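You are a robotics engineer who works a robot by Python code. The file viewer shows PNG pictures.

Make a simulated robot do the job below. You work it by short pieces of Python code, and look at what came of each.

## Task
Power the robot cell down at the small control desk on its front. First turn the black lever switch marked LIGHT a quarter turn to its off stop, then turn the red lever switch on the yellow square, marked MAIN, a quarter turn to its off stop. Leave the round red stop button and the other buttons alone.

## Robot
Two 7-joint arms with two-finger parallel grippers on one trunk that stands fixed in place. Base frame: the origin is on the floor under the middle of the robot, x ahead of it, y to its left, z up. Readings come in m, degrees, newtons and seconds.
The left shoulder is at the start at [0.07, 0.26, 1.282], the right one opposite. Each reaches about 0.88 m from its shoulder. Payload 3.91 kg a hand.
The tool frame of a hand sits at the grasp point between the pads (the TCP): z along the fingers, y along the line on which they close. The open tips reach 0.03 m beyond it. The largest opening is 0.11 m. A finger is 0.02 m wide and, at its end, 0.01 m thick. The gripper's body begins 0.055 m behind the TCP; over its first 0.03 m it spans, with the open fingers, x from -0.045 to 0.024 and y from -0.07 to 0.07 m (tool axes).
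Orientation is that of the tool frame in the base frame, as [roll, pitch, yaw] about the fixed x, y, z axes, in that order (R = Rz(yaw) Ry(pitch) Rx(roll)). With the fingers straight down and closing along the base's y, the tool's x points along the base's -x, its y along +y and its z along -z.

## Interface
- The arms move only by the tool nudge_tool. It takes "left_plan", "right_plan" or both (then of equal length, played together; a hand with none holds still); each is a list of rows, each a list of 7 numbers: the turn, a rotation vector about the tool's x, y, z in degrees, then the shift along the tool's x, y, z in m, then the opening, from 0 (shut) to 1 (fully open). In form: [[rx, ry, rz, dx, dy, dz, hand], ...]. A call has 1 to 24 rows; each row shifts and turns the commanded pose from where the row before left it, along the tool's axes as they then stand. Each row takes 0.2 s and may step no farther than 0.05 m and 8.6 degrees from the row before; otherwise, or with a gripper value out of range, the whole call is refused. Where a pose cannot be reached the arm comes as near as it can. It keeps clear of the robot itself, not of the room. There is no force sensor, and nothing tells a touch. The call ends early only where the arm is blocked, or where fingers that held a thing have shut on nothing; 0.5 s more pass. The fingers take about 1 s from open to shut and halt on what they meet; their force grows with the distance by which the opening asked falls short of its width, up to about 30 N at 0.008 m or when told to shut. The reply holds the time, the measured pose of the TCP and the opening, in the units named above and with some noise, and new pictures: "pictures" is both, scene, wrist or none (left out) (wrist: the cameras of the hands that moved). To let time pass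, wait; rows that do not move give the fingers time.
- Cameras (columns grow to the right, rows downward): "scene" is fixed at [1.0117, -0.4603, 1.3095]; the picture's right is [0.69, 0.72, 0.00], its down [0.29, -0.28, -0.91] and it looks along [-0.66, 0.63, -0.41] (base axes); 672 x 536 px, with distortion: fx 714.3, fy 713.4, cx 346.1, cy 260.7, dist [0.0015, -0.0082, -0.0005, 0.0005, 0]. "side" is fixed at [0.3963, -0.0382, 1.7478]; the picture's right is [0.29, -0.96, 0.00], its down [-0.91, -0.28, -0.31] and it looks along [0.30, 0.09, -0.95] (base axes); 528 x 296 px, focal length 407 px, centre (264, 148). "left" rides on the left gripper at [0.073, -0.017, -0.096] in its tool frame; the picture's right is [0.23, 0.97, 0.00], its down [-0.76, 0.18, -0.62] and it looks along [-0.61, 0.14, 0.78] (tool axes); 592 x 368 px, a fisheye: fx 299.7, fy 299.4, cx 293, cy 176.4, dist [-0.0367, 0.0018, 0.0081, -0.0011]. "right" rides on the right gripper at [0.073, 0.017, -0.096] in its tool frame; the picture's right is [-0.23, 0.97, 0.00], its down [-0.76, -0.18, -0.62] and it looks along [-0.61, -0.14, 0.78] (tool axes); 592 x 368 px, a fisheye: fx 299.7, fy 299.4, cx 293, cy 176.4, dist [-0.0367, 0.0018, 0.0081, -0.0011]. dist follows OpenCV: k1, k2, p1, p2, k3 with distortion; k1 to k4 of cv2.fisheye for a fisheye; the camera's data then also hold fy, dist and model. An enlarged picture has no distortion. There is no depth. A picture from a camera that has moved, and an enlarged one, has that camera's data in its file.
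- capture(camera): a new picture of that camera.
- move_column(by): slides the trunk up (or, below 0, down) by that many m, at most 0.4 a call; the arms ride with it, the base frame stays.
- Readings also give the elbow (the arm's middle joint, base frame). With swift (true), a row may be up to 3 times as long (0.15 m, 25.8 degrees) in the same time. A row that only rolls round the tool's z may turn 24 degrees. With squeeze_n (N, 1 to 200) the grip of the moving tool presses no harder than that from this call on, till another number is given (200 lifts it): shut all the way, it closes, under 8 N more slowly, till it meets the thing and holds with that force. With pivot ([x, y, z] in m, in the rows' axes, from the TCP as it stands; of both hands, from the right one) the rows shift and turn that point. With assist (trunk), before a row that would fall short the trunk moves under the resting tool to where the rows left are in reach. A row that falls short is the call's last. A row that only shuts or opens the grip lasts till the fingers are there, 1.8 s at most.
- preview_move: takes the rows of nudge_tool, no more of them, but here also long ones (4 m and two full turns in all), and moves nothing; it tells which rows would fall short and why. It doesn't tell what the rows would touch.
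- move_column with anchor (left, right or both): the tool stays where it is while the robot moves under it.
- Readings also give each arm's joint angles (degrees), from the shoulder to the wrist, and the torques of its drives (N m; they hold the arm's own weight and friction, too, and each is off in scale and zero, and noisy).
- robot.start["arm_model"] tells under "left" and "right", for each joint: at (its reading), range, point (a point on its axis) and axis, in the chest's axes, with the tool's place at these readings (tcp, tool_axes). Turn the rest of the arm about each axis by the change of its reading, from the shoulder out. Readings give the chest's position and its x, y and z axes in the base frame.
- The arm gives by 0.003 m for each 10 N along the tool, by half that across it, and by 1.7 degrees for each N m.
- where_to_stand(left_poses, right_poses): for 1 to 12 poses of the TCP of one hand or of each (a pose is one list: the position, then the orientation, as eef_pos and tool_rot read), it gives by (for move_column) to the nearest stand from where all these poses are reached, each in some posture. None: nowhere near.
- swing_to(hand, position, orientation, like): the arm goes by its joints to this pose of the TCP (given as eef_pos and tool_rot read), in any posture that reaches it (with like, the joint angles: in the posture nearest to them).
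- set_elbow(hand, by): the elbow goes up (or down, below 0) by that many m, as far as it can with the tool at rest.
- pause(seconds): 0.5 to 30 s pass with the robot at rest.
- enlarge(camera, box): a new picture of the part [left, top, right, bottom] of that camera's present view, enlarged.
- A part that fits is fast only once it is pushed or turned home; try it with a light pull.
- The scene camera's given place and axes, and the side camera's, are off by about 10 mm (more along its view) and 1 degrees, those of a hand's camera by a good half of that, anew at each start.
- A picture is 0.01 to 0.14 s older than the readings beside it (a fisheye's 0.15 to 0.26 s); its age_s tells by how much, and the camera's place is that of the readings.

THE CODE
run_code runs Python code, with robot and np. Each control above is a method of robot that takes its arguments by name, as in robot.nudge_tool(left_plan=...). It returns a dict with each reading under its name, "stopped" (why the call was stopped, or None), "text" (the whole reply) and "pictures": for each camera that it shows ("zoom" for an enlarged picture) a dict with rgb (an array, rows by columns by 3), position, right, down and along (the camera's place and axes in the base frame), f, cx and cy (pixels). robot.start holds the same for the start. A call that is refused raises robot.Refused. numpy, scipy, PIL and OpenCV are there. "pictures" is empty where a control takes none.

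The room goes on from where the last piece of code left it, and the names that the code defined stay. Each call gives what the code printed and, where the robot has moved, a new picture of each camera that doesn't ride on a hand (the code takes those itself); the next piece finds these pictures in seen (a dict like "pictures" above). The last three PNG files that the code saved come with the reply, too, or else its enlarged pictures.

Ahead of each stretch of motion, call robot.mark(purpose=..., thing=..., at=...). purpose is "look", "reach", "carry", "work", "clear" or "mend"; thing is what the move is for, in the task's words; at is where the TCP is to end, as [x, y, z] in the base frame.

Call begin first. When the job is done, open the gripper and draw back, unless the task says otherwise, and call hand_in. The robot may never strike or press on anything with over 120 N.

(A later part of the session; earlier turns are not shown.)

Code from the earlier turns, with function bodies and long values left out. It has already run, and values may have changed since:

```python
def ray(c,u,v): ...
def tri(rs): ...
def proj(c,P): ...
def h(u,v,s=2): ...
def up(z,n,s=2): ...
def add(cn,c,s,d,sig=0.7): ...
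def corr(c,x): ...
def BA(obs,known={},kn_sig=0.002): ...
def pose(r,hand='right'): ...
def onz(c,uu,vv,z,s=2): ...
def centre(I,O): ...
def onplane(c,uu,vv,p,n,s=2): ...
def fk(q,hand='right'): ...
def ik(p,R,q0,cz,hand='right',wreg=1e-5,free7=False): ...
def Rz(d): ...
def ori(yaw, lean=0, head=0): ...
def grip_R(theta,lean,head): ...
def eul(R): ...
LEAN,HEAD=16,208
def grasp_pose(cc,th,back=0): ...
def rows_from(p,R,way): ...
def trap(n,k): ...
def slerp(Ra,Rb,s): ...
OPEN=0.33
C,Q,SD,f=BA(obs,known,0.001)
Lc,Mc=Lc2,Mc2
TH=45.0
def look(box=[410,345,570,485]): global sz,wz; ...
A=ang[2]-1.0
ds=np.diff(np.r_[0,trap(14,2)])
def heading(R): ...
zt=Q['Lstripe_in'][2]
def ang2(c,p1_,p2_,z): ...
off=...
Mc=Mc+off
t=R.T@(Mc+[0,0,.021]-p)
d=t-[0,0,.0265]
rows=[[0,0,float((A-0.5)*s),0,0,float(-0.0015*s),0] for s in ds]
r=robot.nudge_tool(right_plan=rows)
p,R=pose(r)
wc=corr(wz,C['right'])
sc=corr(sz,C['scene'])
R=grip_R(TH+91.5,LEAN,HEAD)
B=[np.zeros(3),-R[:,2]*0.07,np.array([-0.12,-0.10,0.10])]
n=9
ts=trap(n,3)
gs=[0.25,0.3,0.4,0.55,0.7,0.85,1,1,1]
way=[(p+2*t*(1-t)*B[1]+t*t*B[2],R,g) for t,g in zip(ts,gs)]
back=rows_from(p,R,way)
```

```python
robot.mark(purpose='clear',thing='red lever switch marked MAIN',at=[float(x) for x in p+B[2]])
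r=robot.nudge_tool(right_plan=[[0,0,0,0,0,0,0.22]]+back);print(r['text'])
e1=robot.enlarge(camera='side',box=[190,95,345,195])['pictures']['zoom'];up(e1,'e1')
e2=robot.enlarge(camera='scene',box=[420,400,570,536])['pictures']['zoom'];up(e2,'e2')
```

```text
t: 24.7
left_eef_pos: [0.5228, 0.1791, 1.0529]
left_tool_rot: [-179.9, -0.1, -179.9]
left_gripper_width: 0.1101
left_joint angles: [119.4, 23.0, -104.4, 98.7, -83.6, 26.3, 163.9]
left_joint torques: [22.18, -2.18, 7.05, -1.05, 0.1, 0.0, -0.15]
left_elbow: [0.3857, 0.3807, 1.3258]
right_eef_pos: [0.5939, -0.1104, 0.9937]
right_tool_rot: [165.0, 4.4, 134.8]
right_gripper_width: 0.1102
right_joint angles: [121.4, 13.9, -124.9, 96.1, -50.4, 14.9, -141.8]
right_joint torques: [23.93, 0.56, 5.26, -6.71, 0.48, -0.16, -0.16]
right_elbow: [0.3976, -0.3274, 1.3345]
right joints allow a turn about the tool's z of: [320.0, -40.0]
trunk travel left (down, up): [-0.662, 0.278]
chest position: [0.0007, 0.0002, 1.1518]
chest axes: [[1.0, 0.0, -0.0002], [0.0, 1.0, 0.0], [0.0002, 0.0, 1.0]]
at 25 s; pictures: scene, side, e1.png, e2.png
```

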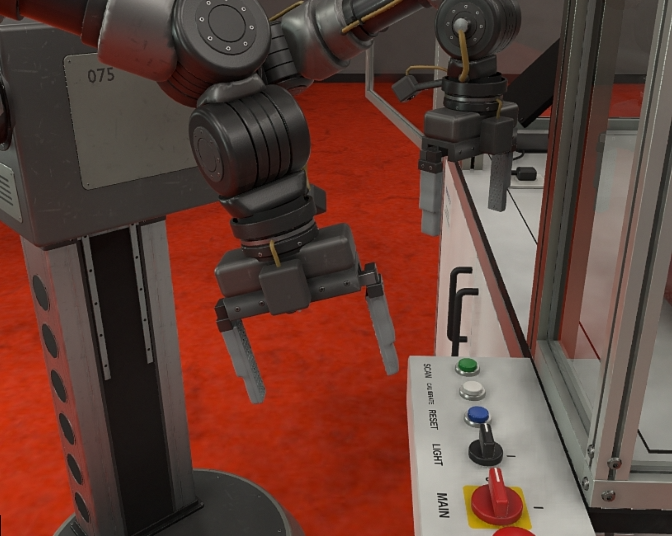

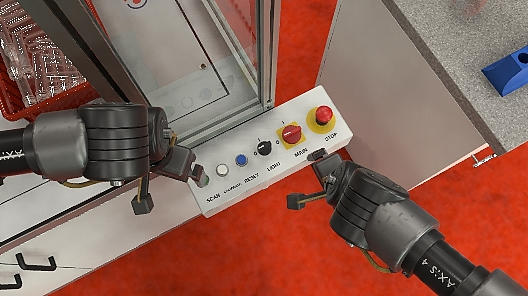

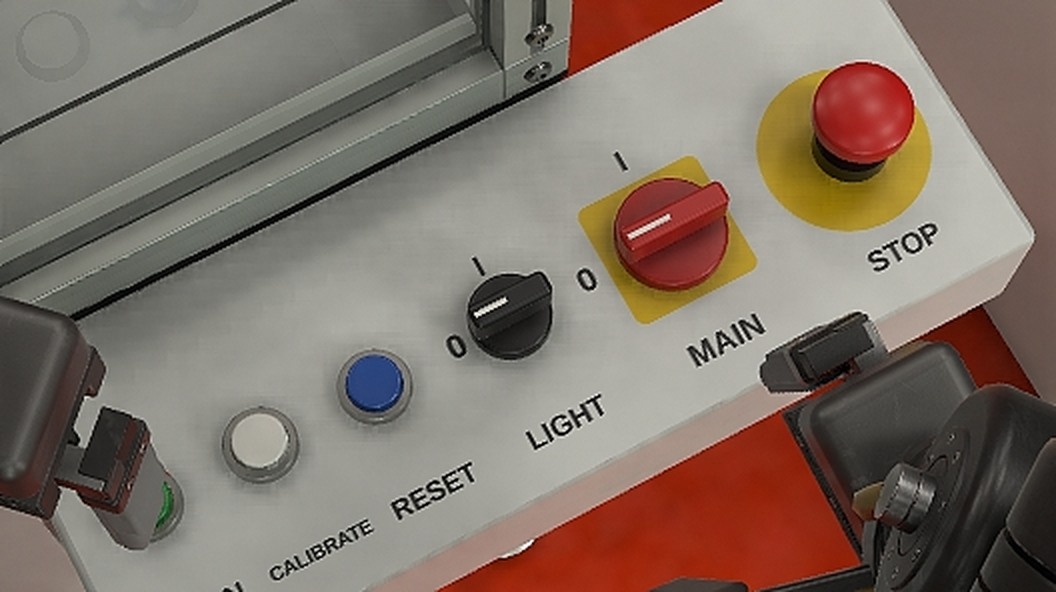

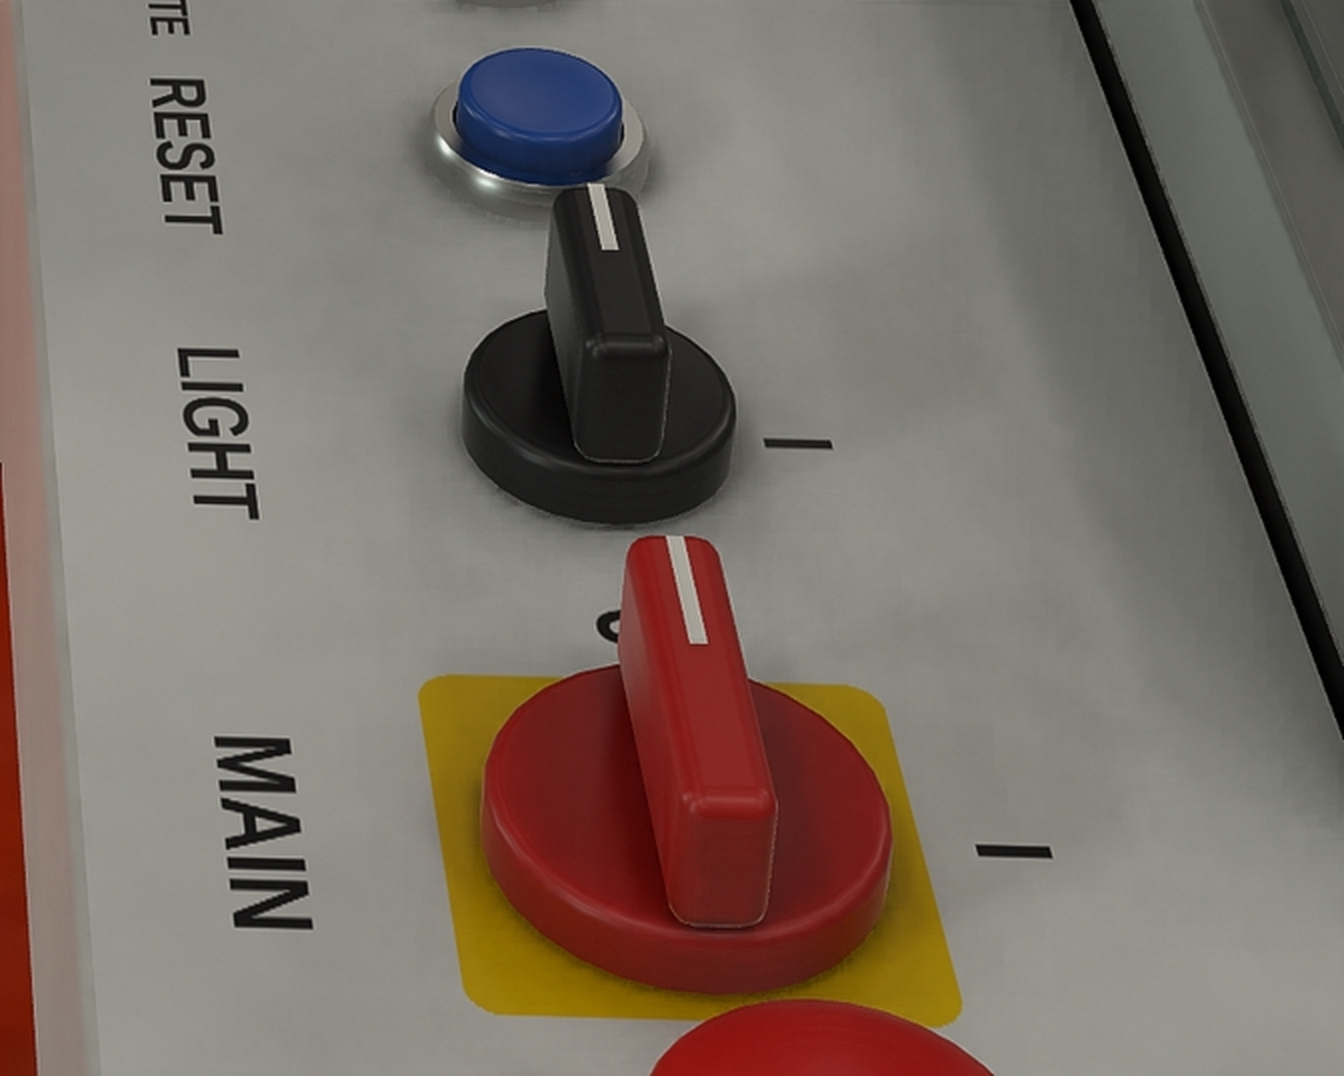

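```python
ec=corr(e2,C['scene'])
print('LIGHT',ang2(ec,(610,249),(595,184),zt)[0]-ang2(ec,(626,258),(737,260),zt)[0])
print('MAIN',ang2(ec,(698,643),(674,537),zt)[0]-ang2(ec,(722,658),(887,662),zt)[0])
```

```text
LIGHT 89.77738465451549
MAIN 89.96885765946121
at 25 s; pictures: none, as the robot has not moved
```

Request:
hand_in()

```text
Handed in.
```

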